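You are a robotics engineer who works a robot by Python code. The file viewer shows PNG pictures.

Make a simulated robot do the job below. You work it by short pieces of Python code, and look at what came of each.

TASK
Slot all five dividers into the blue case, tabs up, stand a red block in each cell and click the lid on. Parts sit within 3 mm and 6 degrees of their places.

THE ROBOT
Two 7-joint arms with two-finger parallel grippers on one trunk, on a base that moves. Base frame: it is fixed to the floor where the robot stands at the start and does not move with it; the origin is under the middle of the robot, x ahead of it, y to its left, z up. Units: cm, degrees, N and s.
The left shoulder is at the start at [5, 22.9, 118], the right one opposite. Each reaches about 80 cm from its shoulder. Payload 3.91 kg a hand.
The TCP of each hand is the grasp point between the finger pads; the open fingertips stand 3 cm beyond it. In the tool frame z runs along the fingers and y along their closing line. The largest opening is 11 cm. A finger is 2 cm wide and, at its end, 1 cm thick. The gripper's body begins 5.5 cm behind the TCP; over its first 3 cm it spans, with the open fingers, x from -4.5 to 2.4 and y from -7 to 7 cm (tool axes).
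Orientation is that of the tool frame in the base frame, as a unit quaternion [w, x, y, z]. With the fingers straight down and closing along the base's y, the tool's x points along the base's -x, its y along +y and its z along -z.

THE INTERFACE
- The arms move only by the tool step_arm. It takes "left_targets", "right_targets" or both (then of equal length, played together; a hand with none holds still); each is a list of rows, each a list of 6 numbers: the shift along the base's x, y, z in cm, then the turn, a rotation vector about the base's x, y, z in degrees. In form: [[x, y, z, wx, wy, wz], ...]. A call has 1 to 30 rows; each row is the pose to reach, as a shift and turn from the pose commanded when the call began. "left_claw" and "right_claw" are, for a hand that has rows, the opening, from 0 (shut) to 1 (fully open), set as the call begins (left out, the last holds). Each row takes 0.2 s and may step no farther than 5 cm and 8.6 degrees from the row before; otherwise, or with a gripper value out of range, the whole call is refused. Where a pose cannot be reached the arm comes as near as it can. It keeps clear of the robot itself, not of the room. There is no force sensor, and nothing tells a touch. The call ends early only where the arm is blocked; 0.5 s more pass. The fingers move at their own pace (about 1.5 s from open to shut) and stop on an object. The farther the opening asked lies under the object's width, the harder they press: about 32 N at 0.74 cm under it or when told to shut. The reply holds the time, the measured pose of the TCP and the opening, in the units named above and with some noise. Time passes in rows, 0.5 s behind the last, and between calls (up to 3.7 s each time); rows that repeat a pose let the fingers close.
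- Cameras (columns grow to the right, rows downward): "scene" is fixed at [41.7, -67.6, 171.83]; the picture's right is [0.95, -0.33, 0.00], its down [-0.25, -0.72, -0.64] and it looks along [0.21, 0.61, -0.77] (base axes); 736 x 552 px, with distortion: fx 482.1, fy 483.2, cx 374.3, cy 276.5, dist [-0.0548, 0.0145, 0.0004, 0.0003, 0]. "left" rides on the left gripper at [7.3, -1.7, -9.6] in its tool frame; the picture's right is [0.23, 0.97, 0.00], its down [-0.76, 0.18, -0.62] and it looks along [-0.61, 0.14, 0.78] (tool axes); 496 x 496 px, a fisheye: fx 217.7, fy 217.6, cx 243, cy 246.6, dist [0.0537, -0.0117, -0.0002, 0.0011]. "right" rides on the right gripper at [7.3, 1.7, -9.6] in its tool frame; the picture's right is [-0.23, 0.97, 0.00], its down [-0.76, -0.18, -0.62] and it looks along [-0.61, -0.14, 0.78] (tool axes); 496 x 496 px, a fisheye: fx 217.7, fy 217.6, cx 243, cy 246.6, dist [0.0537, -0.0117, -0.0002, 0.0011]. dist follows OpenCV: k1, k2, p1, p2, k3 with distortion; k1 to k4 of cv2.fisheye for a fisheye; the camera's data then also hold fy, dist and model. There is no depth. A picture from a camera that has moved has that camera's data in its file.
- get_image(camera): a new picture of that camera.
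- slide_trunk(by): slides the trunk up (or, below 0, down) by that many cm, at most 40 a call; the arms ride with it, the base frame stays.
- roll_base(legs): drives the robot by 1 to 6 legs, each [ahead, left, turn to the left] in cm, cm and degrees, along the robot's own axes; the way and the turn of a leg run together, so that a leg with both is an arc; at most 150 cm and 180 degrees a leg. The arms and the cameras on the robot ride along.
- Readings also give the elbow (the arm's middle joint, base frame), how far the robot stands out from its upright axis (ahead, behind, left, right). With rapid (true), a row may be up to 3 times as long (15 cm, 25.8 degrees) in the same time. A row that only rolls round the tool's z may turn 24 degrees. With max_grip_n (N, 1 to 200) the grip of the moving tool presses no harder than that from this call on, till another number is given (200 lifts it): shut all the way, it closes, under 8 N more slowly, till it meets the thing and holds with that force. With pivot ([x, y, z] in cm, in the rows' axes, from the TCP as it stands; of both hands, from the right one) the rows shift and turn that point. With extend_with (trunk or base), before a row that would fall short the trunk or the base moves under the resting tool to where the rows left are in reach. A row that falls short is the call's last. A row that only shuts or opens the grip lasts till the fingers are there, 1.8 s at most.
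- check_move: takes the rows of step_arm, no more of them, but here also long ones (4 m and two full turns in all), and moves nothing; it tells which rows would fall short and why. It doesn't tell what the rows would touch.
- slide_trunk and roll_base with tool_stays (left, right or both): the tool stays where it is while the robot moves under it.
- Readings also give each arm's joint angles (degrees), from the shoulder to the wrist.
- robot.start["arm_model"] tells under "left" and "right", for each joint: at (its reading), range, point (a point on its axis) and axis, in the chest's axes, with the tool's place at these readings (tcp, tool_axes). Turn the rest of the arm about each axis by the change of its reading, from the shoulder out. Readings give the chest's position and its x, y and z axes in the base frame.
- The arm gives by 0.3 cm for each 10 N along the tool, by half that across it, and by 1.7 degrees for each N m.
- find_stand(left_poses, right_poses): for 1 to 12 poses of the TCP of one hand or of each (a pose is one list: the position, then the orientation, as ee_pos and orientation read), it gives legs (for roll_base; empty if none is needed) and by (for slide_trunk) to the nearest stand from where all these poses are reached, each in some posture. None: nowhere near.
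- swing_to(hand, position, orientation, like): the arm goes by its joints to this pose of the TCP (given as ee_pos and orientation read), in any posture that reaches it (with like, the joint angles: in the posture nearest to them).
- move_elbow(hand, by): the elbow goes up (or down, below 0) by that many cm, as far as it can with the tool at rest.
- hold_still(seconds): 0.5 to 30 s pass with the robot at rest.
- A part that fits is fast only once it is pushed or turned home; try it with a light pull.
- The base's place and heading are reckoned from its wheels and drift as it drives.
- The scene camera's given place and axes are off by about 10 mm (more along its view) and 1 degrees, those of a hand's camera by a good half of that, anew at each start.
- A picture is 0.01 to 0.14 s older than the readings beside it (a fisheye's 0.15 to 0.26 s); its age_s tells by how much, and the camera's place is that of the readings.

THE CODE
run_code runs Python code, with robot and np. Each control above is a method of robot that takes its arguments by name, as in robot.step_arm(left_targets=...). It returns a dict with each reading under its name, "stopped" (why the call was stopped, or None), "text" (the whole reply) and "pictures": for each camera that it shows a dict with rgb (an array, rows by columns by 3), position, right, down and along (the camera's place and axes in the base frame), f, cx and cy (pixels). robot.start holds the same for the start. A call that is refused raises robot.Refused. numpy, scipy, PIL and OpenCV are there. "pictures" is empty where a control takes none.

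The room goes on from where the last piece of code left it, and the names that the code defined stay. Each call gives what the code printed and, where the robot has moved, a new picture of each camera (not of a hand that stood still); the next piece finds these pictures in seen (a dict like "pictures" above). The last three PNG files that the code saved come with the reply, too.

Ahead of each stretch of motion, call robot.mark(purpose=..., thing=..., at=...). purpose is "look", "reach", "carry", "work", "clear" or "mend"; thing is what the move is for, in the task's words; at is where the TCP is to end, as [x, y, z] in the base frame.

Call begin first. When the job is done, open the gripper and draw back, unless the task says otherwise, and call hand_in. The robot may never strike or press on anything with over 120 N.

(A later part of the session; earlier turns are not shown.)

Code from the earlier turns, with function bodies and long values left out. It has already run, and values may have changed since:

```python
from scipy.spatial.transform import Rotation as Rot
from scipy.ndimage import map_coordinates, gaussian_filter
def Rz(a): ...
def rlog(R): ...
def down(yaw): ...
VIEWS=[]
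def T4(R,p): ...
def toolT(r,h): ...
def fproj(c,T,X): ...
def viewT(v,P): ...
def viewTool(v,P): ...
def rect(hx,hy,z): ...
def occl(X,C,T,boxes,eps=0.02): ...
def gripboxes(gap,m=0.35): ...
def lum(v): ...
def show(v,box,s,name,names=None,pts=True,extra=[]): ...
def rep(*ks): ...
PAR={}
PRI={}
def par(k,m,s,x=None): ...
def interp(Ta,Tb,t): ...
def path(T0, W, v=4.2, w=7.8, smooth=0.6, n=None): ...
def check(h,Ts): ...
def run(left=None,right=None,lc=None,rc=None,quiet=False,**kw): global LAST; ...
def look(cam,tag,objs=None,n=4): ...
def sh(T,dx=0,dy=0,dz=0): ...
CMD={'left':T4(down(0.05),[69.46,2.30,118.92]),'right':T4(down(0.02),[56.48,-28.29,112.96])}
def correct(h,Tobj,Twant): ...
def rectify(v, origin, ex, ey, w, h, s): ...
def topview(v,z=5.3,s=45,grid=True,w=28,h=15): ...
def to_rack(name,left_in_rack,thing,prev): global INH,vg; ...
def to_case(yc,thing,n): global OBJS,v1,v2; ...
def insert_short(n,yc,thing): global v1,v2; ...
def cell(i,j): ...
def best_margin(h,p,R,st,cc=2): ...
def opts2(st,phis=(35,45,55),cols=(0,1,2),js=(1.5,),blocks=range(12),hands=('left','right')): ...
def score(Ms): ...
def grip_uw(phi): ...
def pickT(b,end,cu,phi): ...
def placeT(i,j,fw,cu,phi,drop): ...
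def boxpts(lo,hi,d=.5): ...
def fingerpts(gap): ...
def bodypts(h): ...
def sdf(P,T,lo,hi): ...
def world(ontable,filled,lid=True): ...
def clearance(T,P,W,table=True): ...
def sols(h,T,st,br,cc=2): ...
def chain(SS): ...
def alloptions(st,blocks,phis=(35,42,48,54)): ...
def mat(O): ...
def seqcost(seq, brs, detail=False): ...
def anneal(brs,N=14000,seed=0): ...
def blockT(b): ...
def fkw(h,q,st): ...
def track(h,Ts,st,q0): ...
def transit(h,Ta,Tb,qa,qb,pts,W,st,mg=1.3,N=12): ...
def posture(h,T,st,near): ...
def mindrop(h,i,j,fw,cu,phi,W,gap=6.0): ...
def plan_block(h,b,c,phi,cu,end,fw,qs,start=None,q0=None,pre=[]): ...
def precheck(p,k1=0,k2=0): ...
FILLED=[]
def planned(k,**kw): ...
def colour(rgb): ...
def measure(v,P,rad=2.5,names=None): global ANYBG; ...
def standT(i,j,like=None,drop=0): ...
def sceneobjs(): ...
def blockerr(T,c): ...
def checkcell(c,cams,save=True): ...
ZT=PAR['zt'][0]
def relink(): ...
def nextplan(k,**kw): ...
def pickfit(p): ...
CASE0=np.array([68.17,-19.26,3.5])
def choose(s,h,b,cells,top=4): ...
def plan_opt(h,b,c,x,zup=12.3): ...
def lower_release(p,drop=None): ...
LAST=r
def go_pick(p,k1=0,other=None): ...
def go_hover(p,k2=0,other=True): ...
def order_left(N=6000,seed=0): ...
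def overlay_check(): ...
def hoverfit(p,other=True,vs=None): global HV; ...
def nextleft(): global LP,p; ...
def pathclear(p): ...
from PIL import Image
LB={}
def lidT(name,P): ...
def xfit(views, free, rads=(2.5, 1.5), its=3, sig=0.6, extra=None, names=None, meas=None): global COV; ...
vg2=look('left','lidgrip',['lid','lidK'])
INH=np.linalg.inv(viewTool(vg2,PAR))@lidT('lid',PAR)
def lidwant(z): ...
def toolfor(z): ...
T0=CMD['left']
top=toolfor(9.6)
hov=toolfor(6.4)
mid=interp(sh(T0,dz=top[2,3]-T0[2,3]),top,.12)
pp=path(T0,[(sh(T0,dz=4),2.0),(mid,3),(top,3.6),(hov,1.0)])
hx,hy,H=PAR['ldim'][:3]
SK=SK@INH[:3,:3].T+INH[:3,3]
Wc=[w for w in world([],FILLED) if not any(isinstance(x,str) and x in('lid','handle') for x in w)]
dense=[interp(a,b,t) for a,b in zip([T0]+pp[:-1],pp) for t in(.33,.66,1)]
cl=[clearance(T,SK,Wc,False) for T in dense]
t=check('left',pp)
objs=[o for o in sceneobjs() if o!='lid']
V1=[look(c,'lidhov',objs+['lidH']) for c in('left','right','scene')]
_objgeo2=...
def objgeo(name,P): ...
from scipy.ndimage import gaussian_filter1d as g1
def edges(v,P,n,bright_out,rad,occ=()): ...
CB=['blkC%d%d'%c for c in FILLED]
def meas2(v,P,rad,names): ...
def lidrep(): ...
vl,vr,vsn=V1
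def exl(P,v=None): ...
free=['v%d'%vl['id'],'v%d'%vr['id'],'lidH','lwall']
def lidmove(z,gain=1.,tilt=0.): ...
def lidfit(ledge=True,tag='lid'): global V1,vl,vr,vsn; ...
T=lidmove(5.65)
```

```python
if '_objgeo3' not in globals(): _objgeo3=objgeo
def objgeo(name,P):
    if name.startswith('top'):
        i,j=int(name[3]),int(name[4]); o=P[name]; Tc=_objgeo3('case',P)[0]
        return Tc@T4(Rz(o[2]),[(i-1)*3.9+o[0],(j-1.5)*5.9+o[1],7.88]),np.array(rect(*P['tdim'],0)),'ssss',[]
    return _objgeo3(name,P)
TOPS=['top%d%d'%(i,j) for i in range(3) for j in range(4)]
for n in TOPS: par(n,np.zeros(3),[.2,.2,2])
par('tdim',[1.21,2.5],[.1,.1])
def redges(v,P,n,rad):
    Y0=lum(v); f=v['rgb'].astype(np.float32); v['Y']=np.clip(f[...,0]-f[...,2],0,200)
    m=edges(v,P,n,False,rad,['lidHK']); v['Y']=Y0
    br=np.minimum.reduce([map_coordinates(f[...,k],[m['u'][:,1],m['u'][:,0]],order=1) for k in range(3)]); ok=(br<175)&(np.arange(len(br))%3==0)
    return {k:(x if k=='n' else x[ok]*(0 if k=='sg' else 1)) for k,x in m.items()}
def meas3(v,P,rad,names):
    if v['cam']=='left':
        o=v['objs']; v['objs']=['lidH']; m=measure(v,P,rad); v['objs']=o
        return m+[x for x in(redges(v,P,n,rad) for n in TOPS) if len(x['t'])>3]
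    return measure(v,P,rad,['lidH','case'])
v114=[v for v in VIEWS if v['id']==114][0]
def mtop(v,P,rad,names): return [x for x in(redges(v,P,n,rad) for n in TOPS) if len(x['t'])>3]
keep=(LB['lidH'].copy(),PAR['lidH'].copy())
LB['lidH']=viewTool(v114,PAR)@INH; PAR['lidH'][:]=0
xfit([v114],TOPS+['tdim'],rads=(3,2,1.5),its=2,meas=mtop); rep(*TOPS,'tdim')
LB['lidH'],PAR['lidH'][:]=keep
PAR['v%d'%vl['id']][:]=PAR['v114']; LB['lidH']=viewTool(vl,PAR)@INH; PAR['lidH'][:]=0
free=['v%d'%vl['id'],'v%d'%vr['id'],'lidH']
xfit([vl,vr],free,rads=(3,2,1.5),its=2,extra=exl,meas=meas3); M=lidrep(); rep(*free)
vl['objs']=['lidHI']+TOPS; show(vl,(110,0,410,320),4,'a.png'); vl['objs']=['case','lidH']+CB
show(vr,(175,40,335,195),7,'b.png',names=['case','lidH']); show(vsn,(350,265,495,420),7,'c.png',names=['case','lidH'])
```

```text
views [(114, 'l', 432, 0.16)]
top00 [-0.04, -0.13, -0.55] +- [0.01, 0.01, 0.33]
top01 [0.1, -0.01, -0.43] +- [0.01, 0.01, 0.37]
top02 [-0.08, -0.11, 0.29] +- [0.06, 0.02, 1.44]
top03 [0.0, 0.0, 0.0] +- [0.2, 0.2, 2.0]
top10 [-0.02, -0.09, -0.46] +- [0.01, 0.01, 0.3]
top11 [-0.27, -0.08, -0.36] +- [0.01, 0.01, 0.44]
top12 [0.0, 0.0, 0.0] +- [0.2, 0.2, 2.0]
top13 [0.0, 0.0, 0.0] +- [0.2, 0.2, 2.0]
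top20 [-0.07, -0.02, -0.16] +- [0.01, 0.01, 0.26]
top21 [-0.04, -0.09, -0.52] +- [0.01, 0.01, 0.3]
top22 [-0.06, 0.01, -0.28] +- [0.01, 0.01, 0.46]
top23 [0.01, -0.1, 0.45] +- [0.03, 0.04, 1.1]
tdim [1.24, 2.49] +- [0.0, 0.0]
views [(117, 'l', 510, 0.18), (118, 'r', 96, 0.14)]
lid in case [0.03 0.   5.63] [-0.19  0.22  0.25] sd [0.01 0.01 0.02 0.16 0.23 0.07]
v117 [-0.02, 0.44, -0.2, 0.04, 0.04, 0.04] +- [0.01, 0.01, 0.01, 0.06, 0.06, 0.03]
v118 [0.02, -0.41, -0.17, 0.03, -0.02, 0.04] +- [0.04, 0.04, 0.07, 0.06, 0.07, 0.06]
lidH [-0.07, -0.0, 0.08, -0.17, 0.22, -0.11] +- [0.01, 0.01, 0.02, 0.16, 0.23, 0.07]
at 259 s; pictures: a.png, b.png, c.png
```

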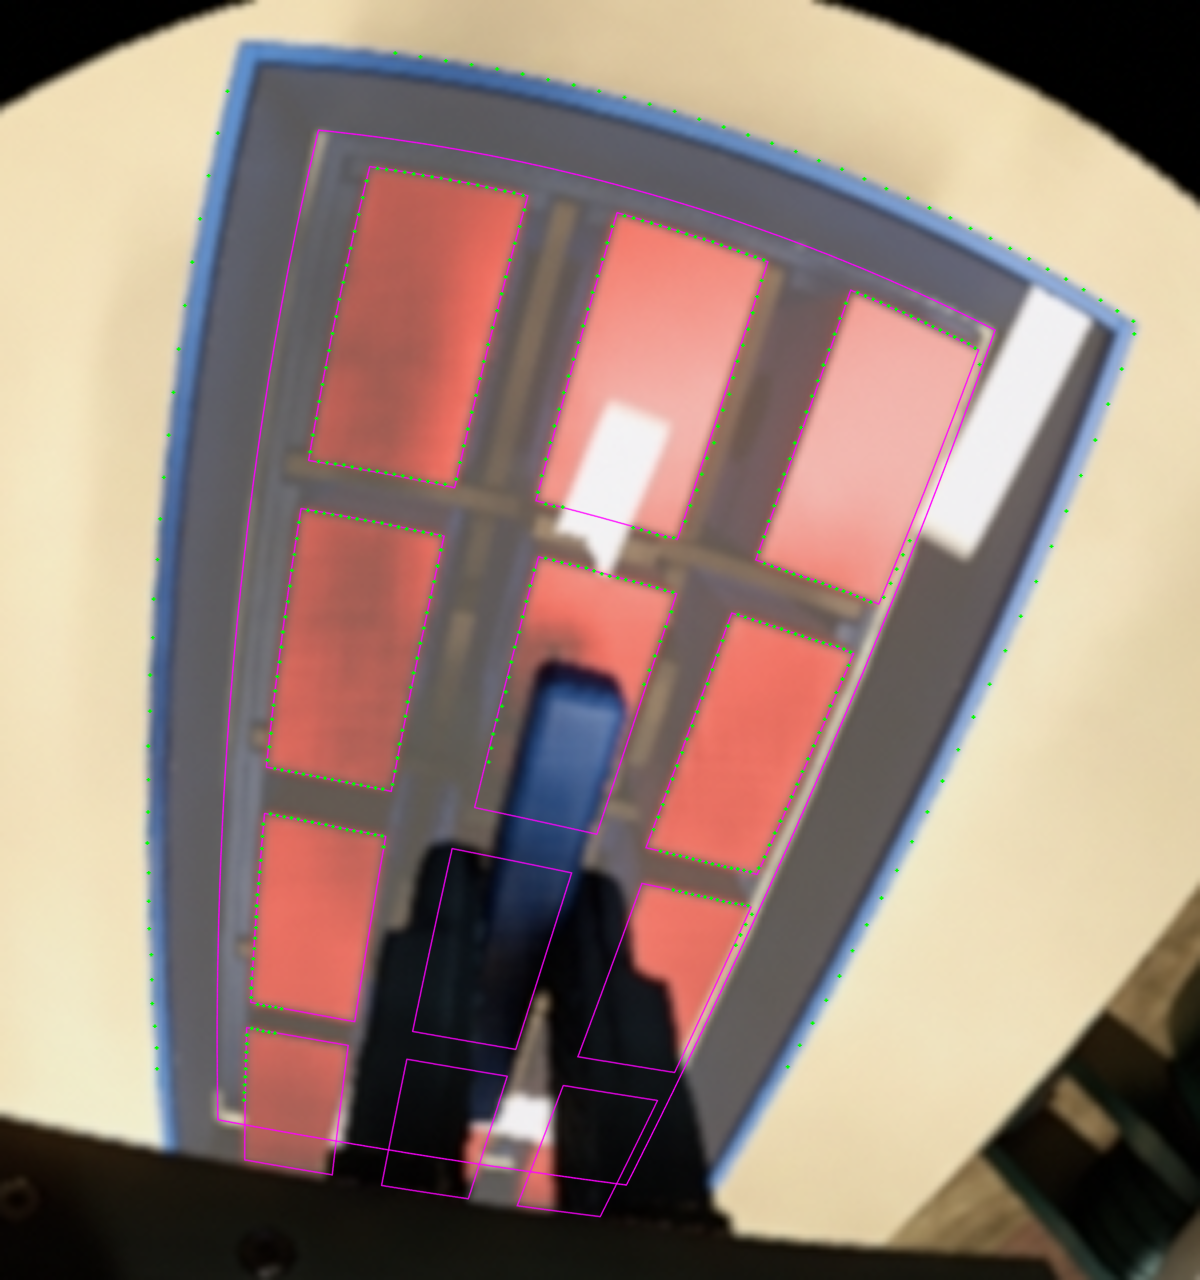

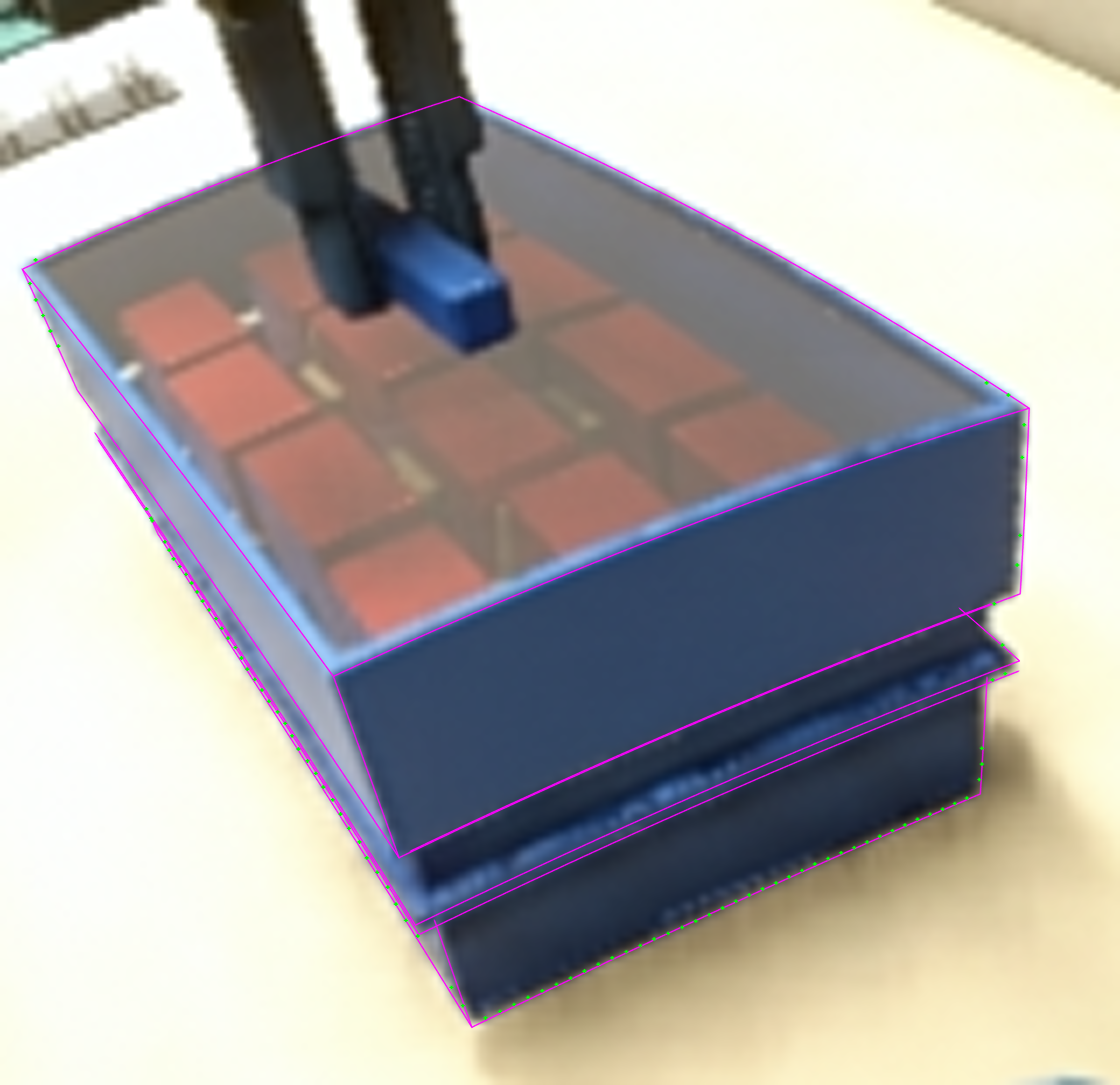

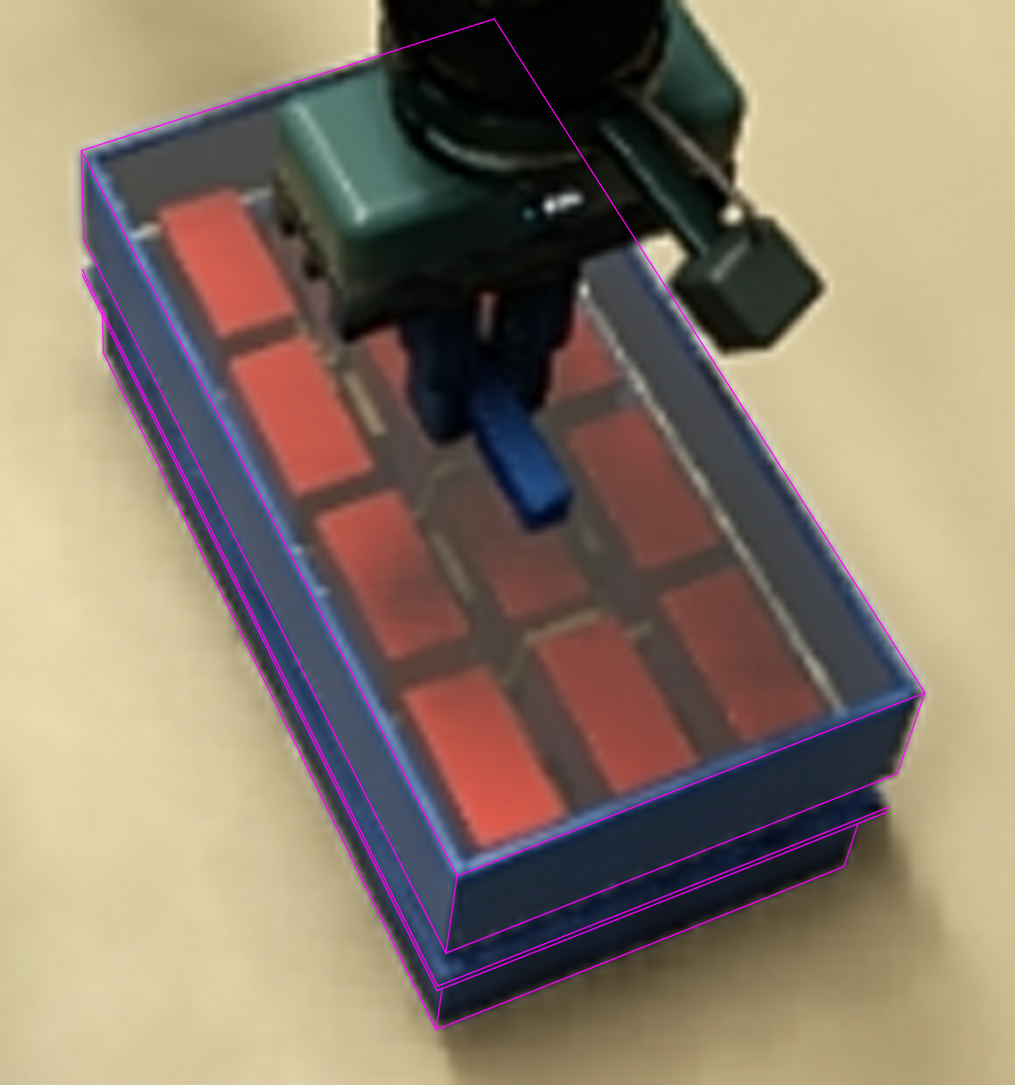

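```python
def lidfit(tag='lid',pics=True):
    global V1,vl,vr,vsn
    old=V1; oL=lidT('lidH',PAR); inh=np.linalg.inv(viewTool(old[0],PAR))@oL
    V1=[look(c,tag,['case','lidH']+CB) for c in('left','right','scene')]; vl,vr,vsn=V1
    for v,o in zip(V1[:2],old[:2]): PAR['v%d'%v['id']][:]=PAR['v%d'%o['id']]; PRI['v%d'%v['id']]=(PAR['v%d'%o['id']].copy(),np.array([.15,.15,.15,.1,.1,.1]))
    LB['lidH']=viewTool(vl,PAR)@inh; PAR['lidH'][:]=0
    free=['v%d'%vl['id'],'v%d'%vr['id'],'lidH']
    xfit([vl,vr],free,rads=(3,2,1.5),its=2,extra=exl,meas=meas3); M=lidrep()
    I=np.linalg.inv(viewTool(vl,PAR)@INH)@lidT('lidH',PAR); print('slip',I[:3,3],np.degrees(rlog(I[:3,:3])),'tool-cmd',viewTool(vl,PAR)[:3,3]-CMD['left'][:3,3])
    if pics:
        vl['objs']=['lidHI']+TOPS; show(vl,(110,0,410,320),3,'a.png'); vl['objs']=['case','lidH']+CB
        show(vr,(175,40,335,195),7,'b.png',names=['case','lidH']); Image.fromarray(vr['rgb'][60:195,175:335]).resize((160*7,135*7),Image.BICUBIC).save('c.png')
    return M
print('tool-cmd',viewTool(vl,PAR)[:3,3]-CMD['left'][:3,3])
T0=CMD['left']; T=lidmove(4.8,.7); Ta=T.copy(); Ta[2,3]=T0[2,3]-.12
run(left=[Ta,interp(Ta,T,.33),interp(Ta,T,.66),T])
M=lidfit()
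```

```text
tool-cmd [-0.15 -0.2   0.16]
left t 259.8 pos [ 68.24 -19.16  95.91] err [ 0.29 -0.22  0.12] [-0.09  0.24  0.15] gap 1.35 q [100, 5, -108, 90, -80, 73, -5] chest 118.27
views [(120, 'l', 507, 0.19), (121, 'r', 71, 0.14)]
lid in case [ 0.02 -0.01  4.77] [-0.42  0.18  0.03] sd [0.01 0.01 0.02 0.16 0.23 0.07]
slip [-0.01 -0.   -0.03] [-0.18  0.22 -0.06] tool-cmd [-0.14 -0.18  0.14]
at 260 s; pictures: scene, left, a.png, b.png, c.png
```

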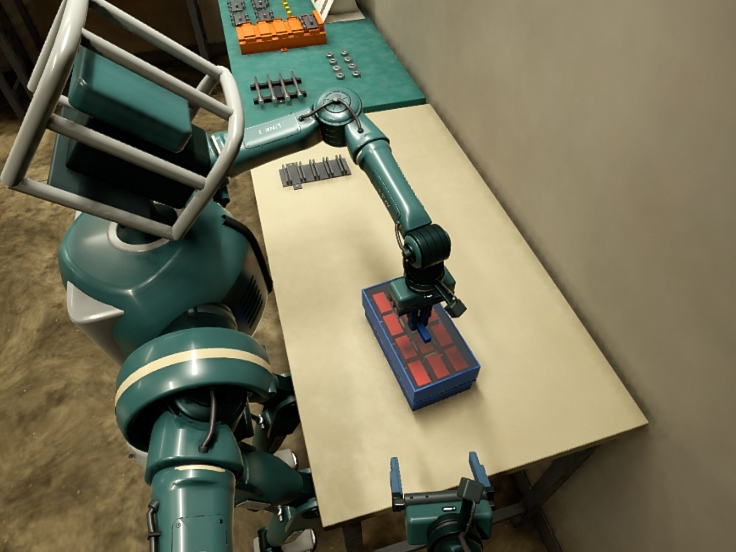

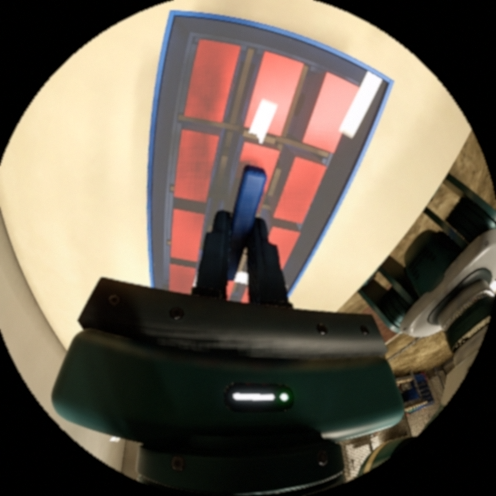

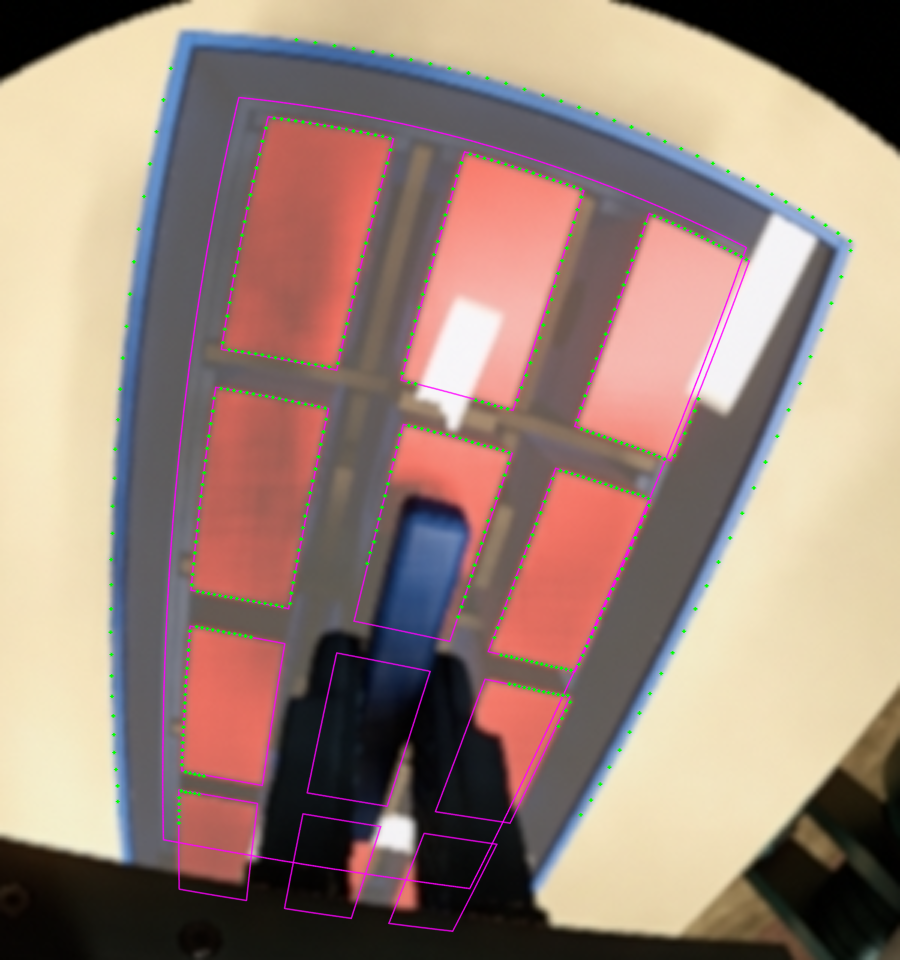

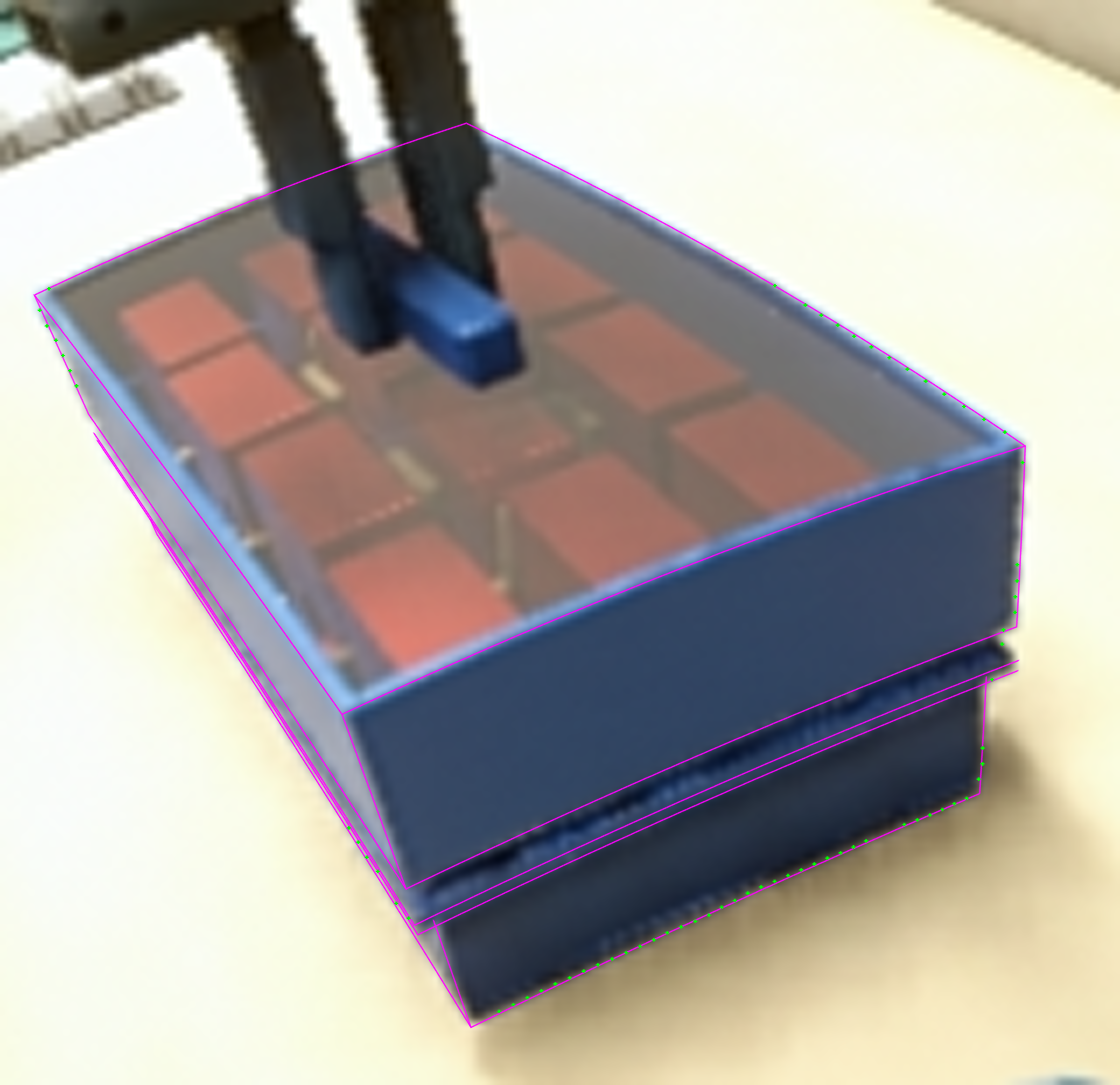

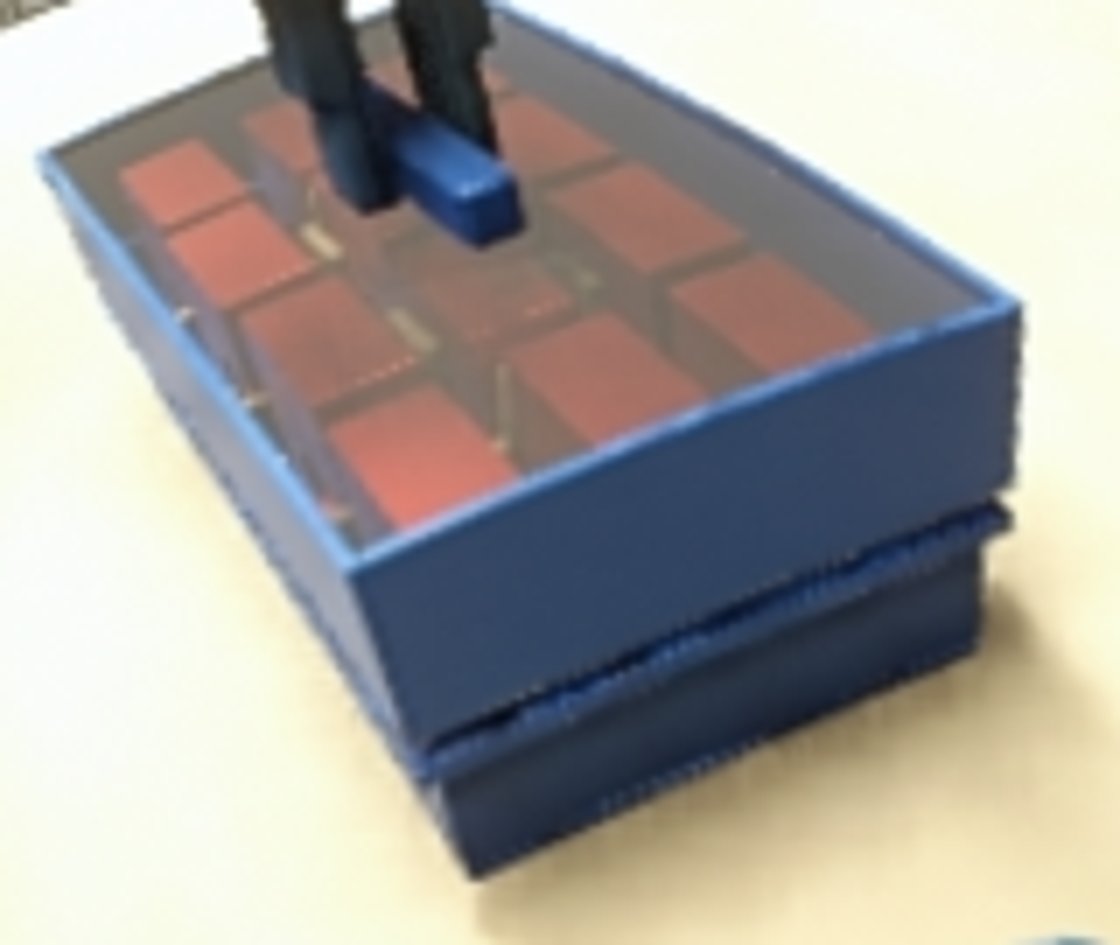

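```python
T0=CMD['left'].copy(); Tseat=lidmove(4.0,.5,.5); T=sh(Tseat,dz=-1.05)
robot.mark(purpose='work',thing='lid',at=Tseat[:3,3].round(1).tolist())
r=run(left=[interp(T0,Tseat,.45),interp(T0,Tseat,.85),sh(Tseat,dz=-.2),sh(Tseat,dz=-.5),sh(Tseat,dz=-.8),T])
M=lidfit()
```

```text
left t 261.2 pos [ 68.24 -19.24  95.61] err [ 0.31 -0.28  1.65] [0.03 0.   0.25] gap 1.35 q [99, 5, -108, 89, -80, 73, -5] chest 118.48
views [(123, 'l', 492, 0.16), (124, 'r', 58, 0.17)]
lid in case [ 0.02 -0.07  4.35] [-0.19 -0.12  0.08] sd [0.01 0.01 0.02 0.16 0.24 0.07]
slip [-0.02  0.   -0.02] [-0.07  0.31 -0.08] tool-cmd [-0.15 -0.24  1.53]
at 261 s; pictures: scene, a.png, b.png, c.png
```

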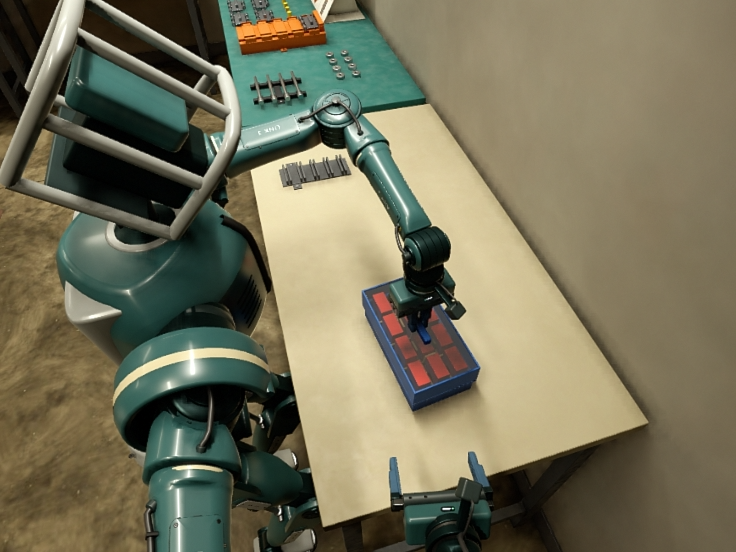

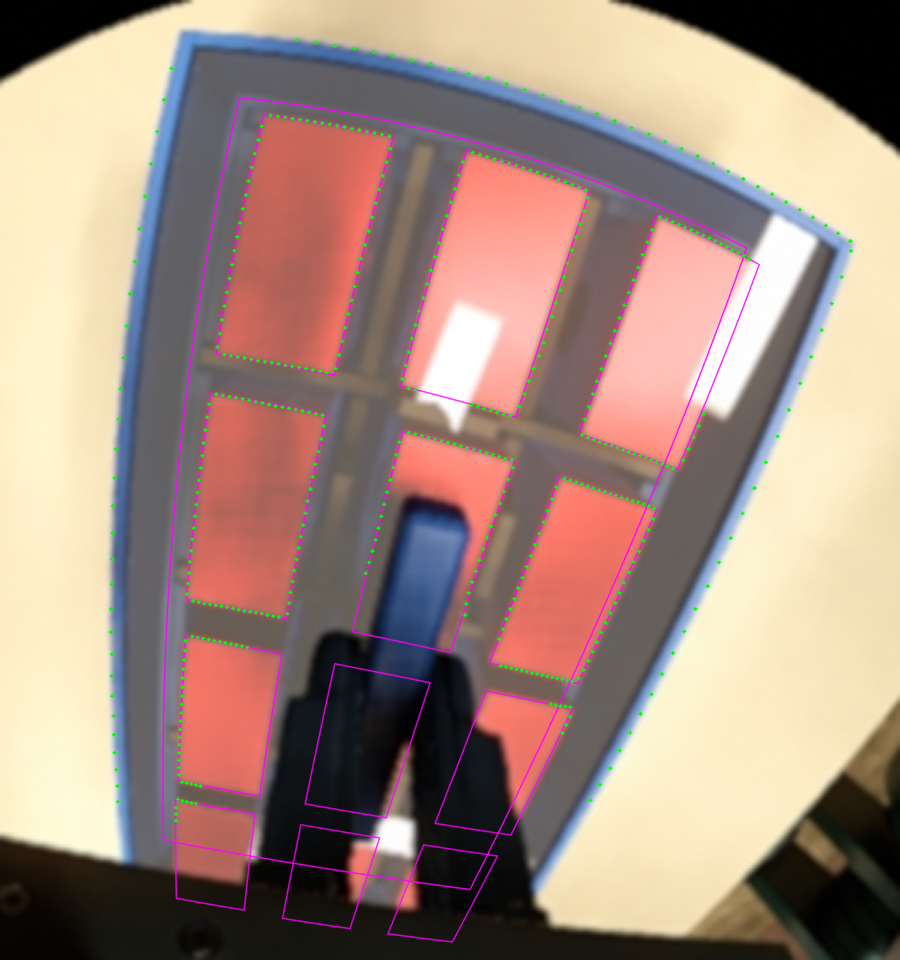

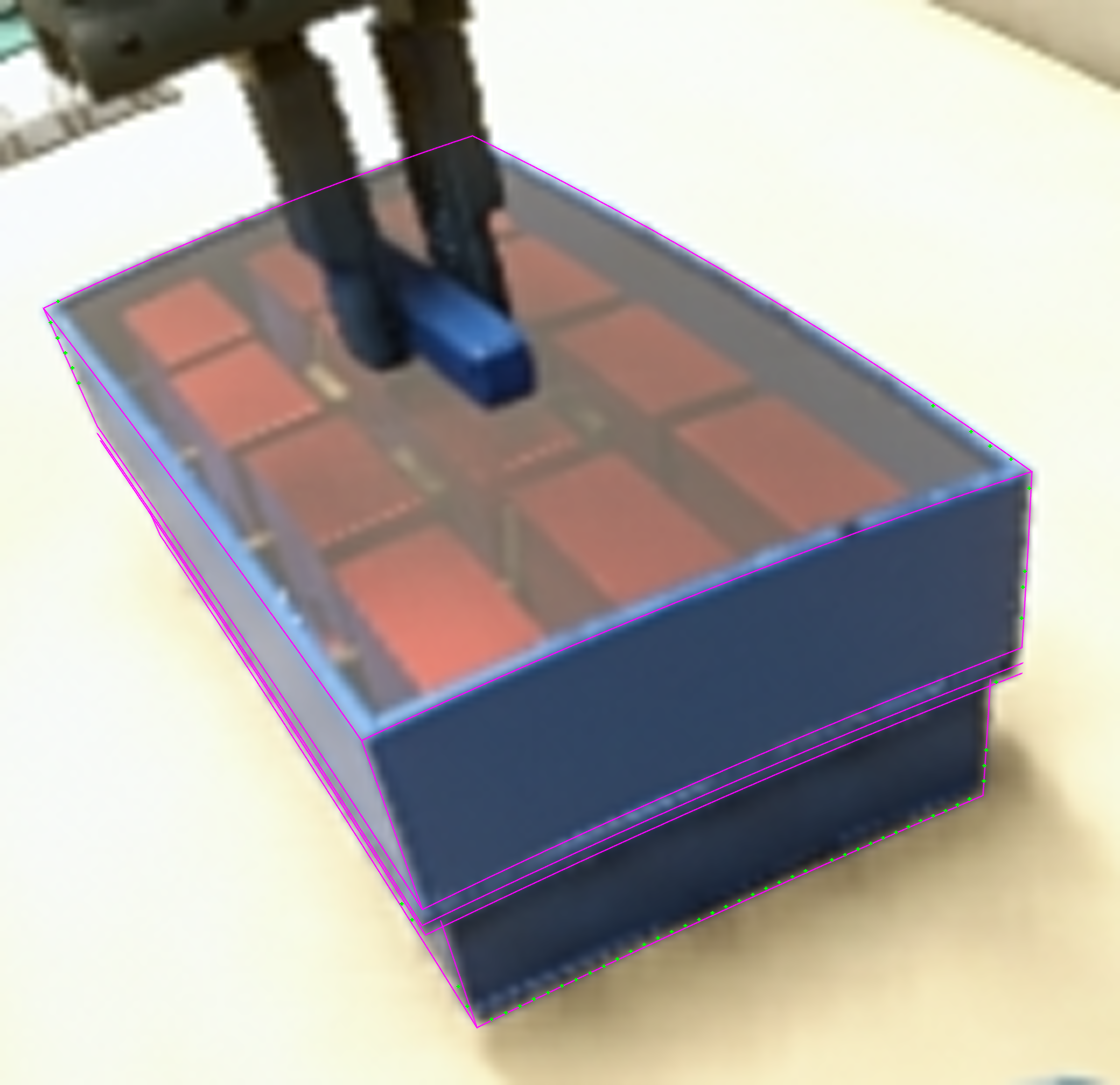

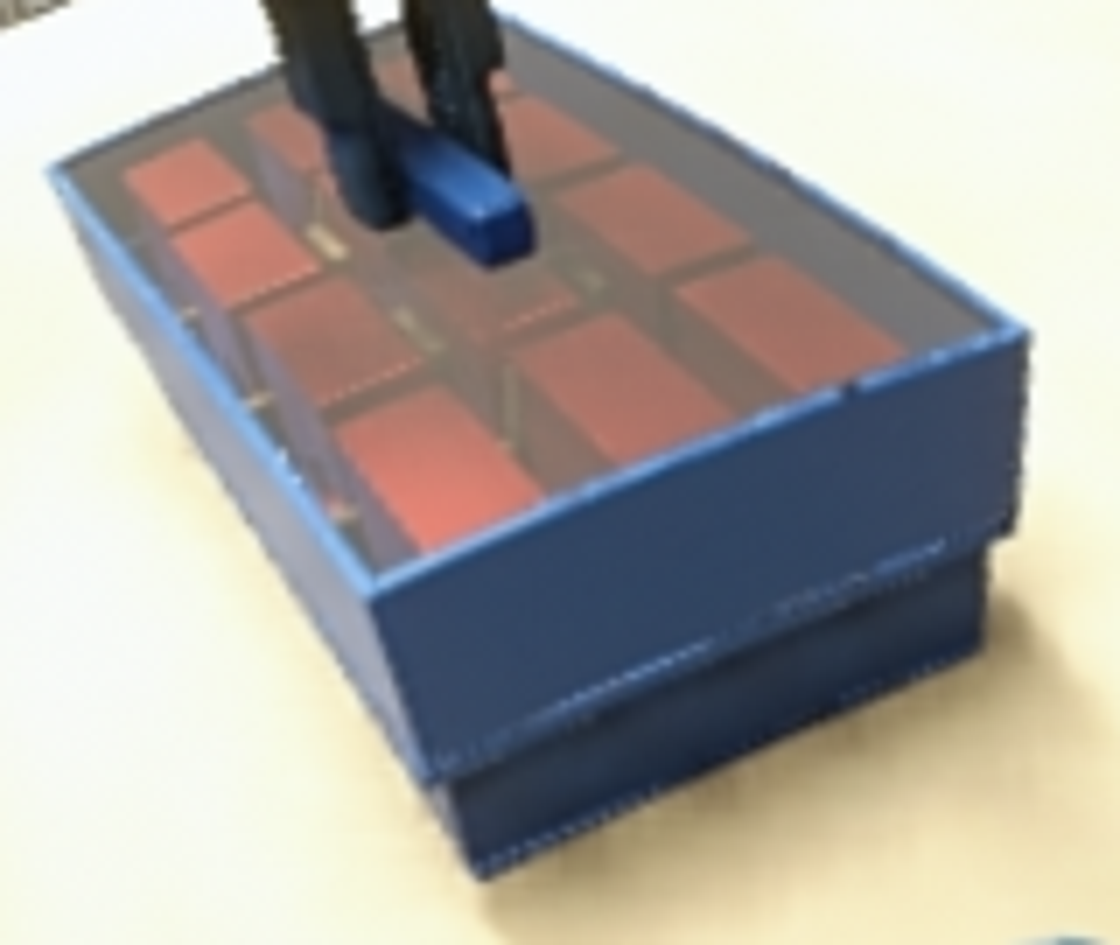

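```python
VD={v['id']:v for v in VIEWS}
def face(v,yy=-12.8,x0=-7.5,x1=7.5,z0=2,z1=7,s=70):
    Tc=objgeo('case',PAR)[0]; xs=np.arange(x0,x1,1/s); zs=np.arange(z1,z0,-1/s); X,Z=np.meshgrid(xs,zs)
    Pw=np.c_[X.ravel(),np.full(X.size,yy),Z.ravel()]@Tc[:3,:3].T+Tc[:3,3]; u=fproj(v,viewT(v,PAR),Pw)
    return np.stack([map_coordinates(v['rgb'][...,k].astype(np.float32),[u[:,1],u[:,0]],order=3).reshape(X.shape) for k in range(3)],2),xs,zs
import cv2
def seams(ids,name,gain=1.9):
    out=[]
    for i in ids:
        im,xs,zs=face(VD[i]); pr=im[:,(xs>-5)&(xs<5),2].mean(1); im=np.clip(im*gain,0,255).astype(np.uint8).copy()
        pl=np.full((im.shape[0],200,3),255,np.uint8)
        for z in(3,4,5,6): y=int((7-z)*70); cv2.line(pl,(0,y),(199,y),(200,200,200),1); cv2.putText(pl,str(z),(2,y-2),0,.4,(0,0,0)); cv2.line(im,(0,y),(25,y),(255,0,255),1)
        cv2.polylines(pl,[np.c_[np.clip((pr-30)*1.6,0,199),np.arange(len(pr))].astype(np.int32)],False,(0,0,255),1); out.append(np.hstack([im,pl]))
    Image.fromarray(np.vstack(out)).save(name)
seams([115,118,121,124],'a.png')
seams([116,119,122,125],'b.png',2.6)
```

```text
at 261 s; pictures: a.png, b.png
```

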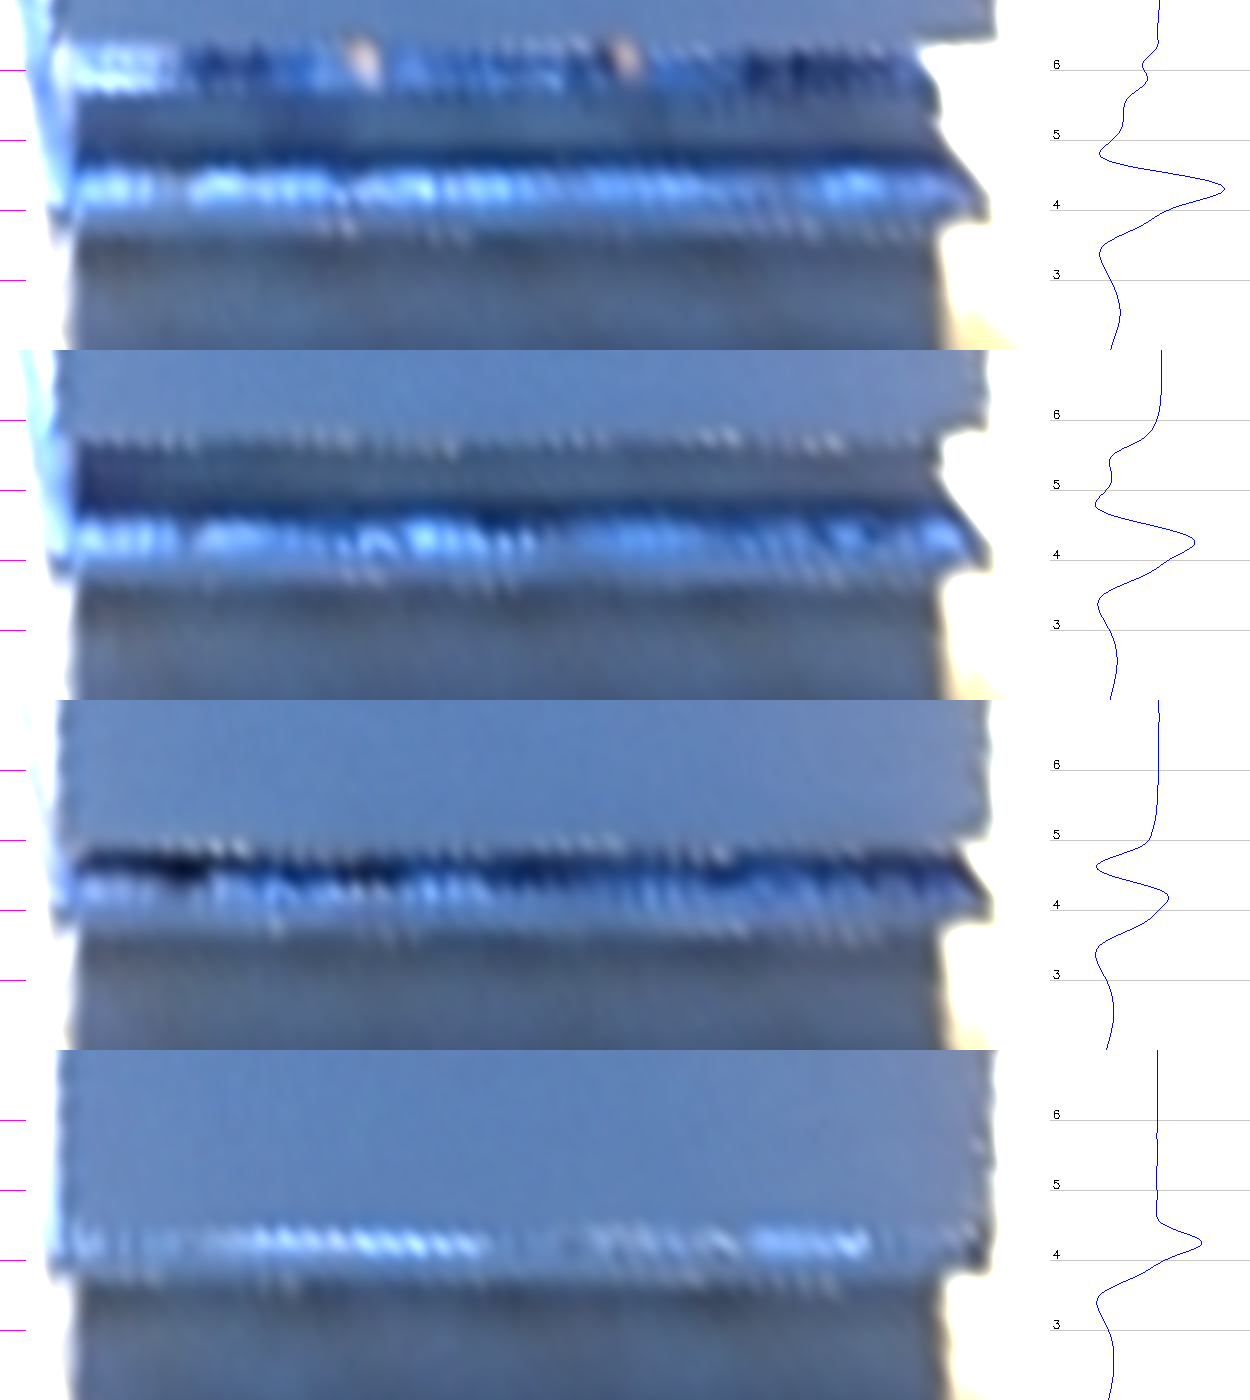

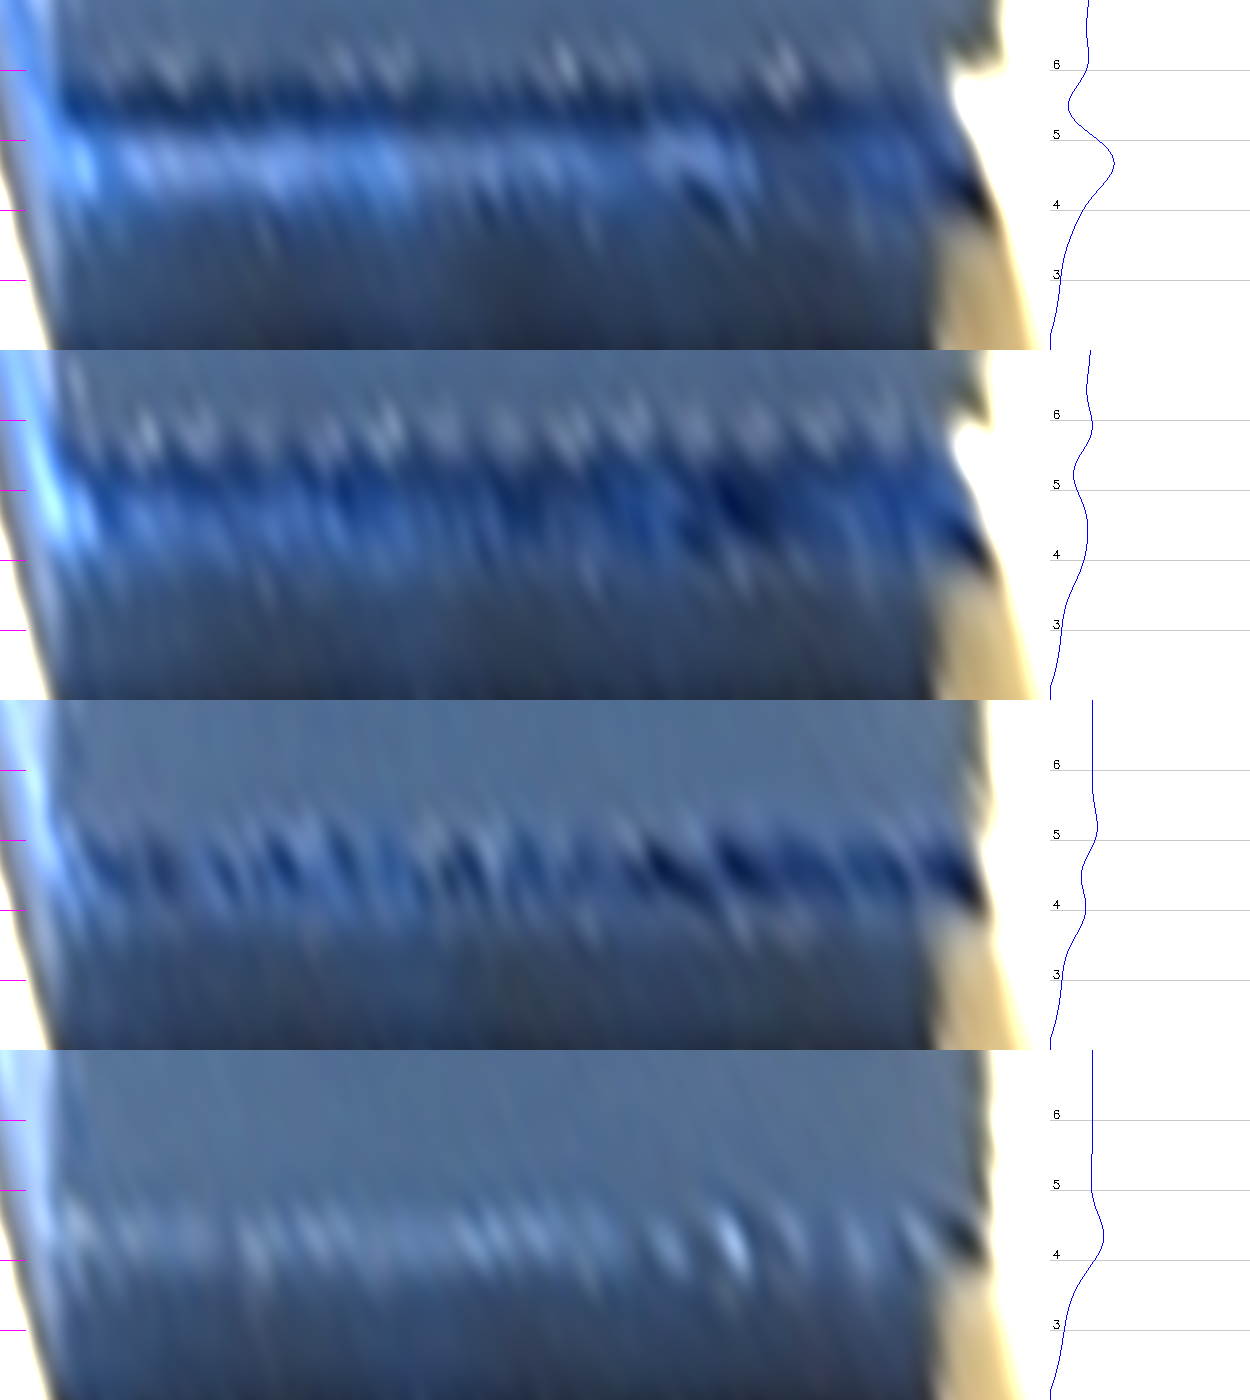

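```python
T0=CMD['left'].copy()
r=run(left=[sh(T0,dz=-.3),sh(T0,dz=-.6)])
M=lidfit(pics=False)
seams([121,124,vr['id']],'a.png')
```

```text
left t 261.8 pos [ 68.23 -19.24  95.6 ] err [ 0.3  -0.28  2.24] [-0.29 -0.17  0.33] gap 1.36 q [99, 5, -108, 90, -80, 73, -5] chest 118.48
views [(126, 'l', 492, 0.16), (127, 'r', 73, 0.16)]
lid in case [ 0.03 -0.08  4.34] [-0.29 -0.15  0.05] sd [0.01 0.01 0.02 0.16 0.23 0.07]
slip [-0.04  0.   -0.02] [-0.1   0.42 -0.11] tool-cmd [-0.15 -0.24  2.12]
Traceback (most recent call last):
  File "code115", line 4, in <module>
    seams([121,124,vr['id']],'a.png')
    ~~~~~^^^^^^^^^^^^^^^^^^^^^^^^^^^^
  File "code114", line 10, in seams
    im,xs,zs=face(VD[i]); pr=im[:,(xs>-5)&(xs<5),2].mean(1); im=np.clip(im*gain,0,255).astype(np.uint8).copy()
                  ~~^^^
KeyError: 127
at 262 s; pictures: scene
```

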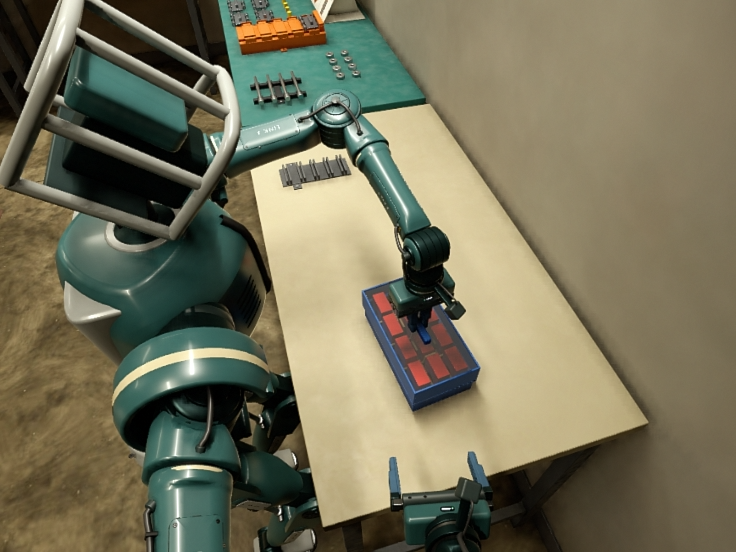

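```python
T0=CMD['left'].copy(); Tfree=sh(T0,dz=1.98)
robot.mark(purpose='work',thing='lid',at=(viewTool(vl,PAR)[:3,3]).round(1).tolist())
r=run(left=[sh(T0,dz=.8),sh(T0,dz=1.6),sh(Tfree,dz=.1),sh(Tfree,dz=.32)])
M=lidfit()
VD={v['id']:v for v in VIEWS}; seams([121,124,127,vr['id']],'a.png')
```

```text
left t 262.8 pos [ 68.23 -19.24  95.6 ] err [ 0.3  -0.28 -0.06] [-0.29 -0.01  0.33] gap 1.35 q [100, 5, -108, 90, -80, 73, -4] chest 118.35
views [(129, 'l', 490, 0.17), (130, 'r', 71, 0.18)]
lid in case [ 0.02 -0.07  4.35] [-0.2  -0.18  0.1 ] sd [0.01 0.01 0.02 0.17 0.24 0.07]
slip [-0.04  0.01 -0.01] [ 0.02  0.35 -0.07] tool-cmd [-0.15 -0.24 -0.18]
at 263 s; pictures: scene, b.png, c.png, a.png
```

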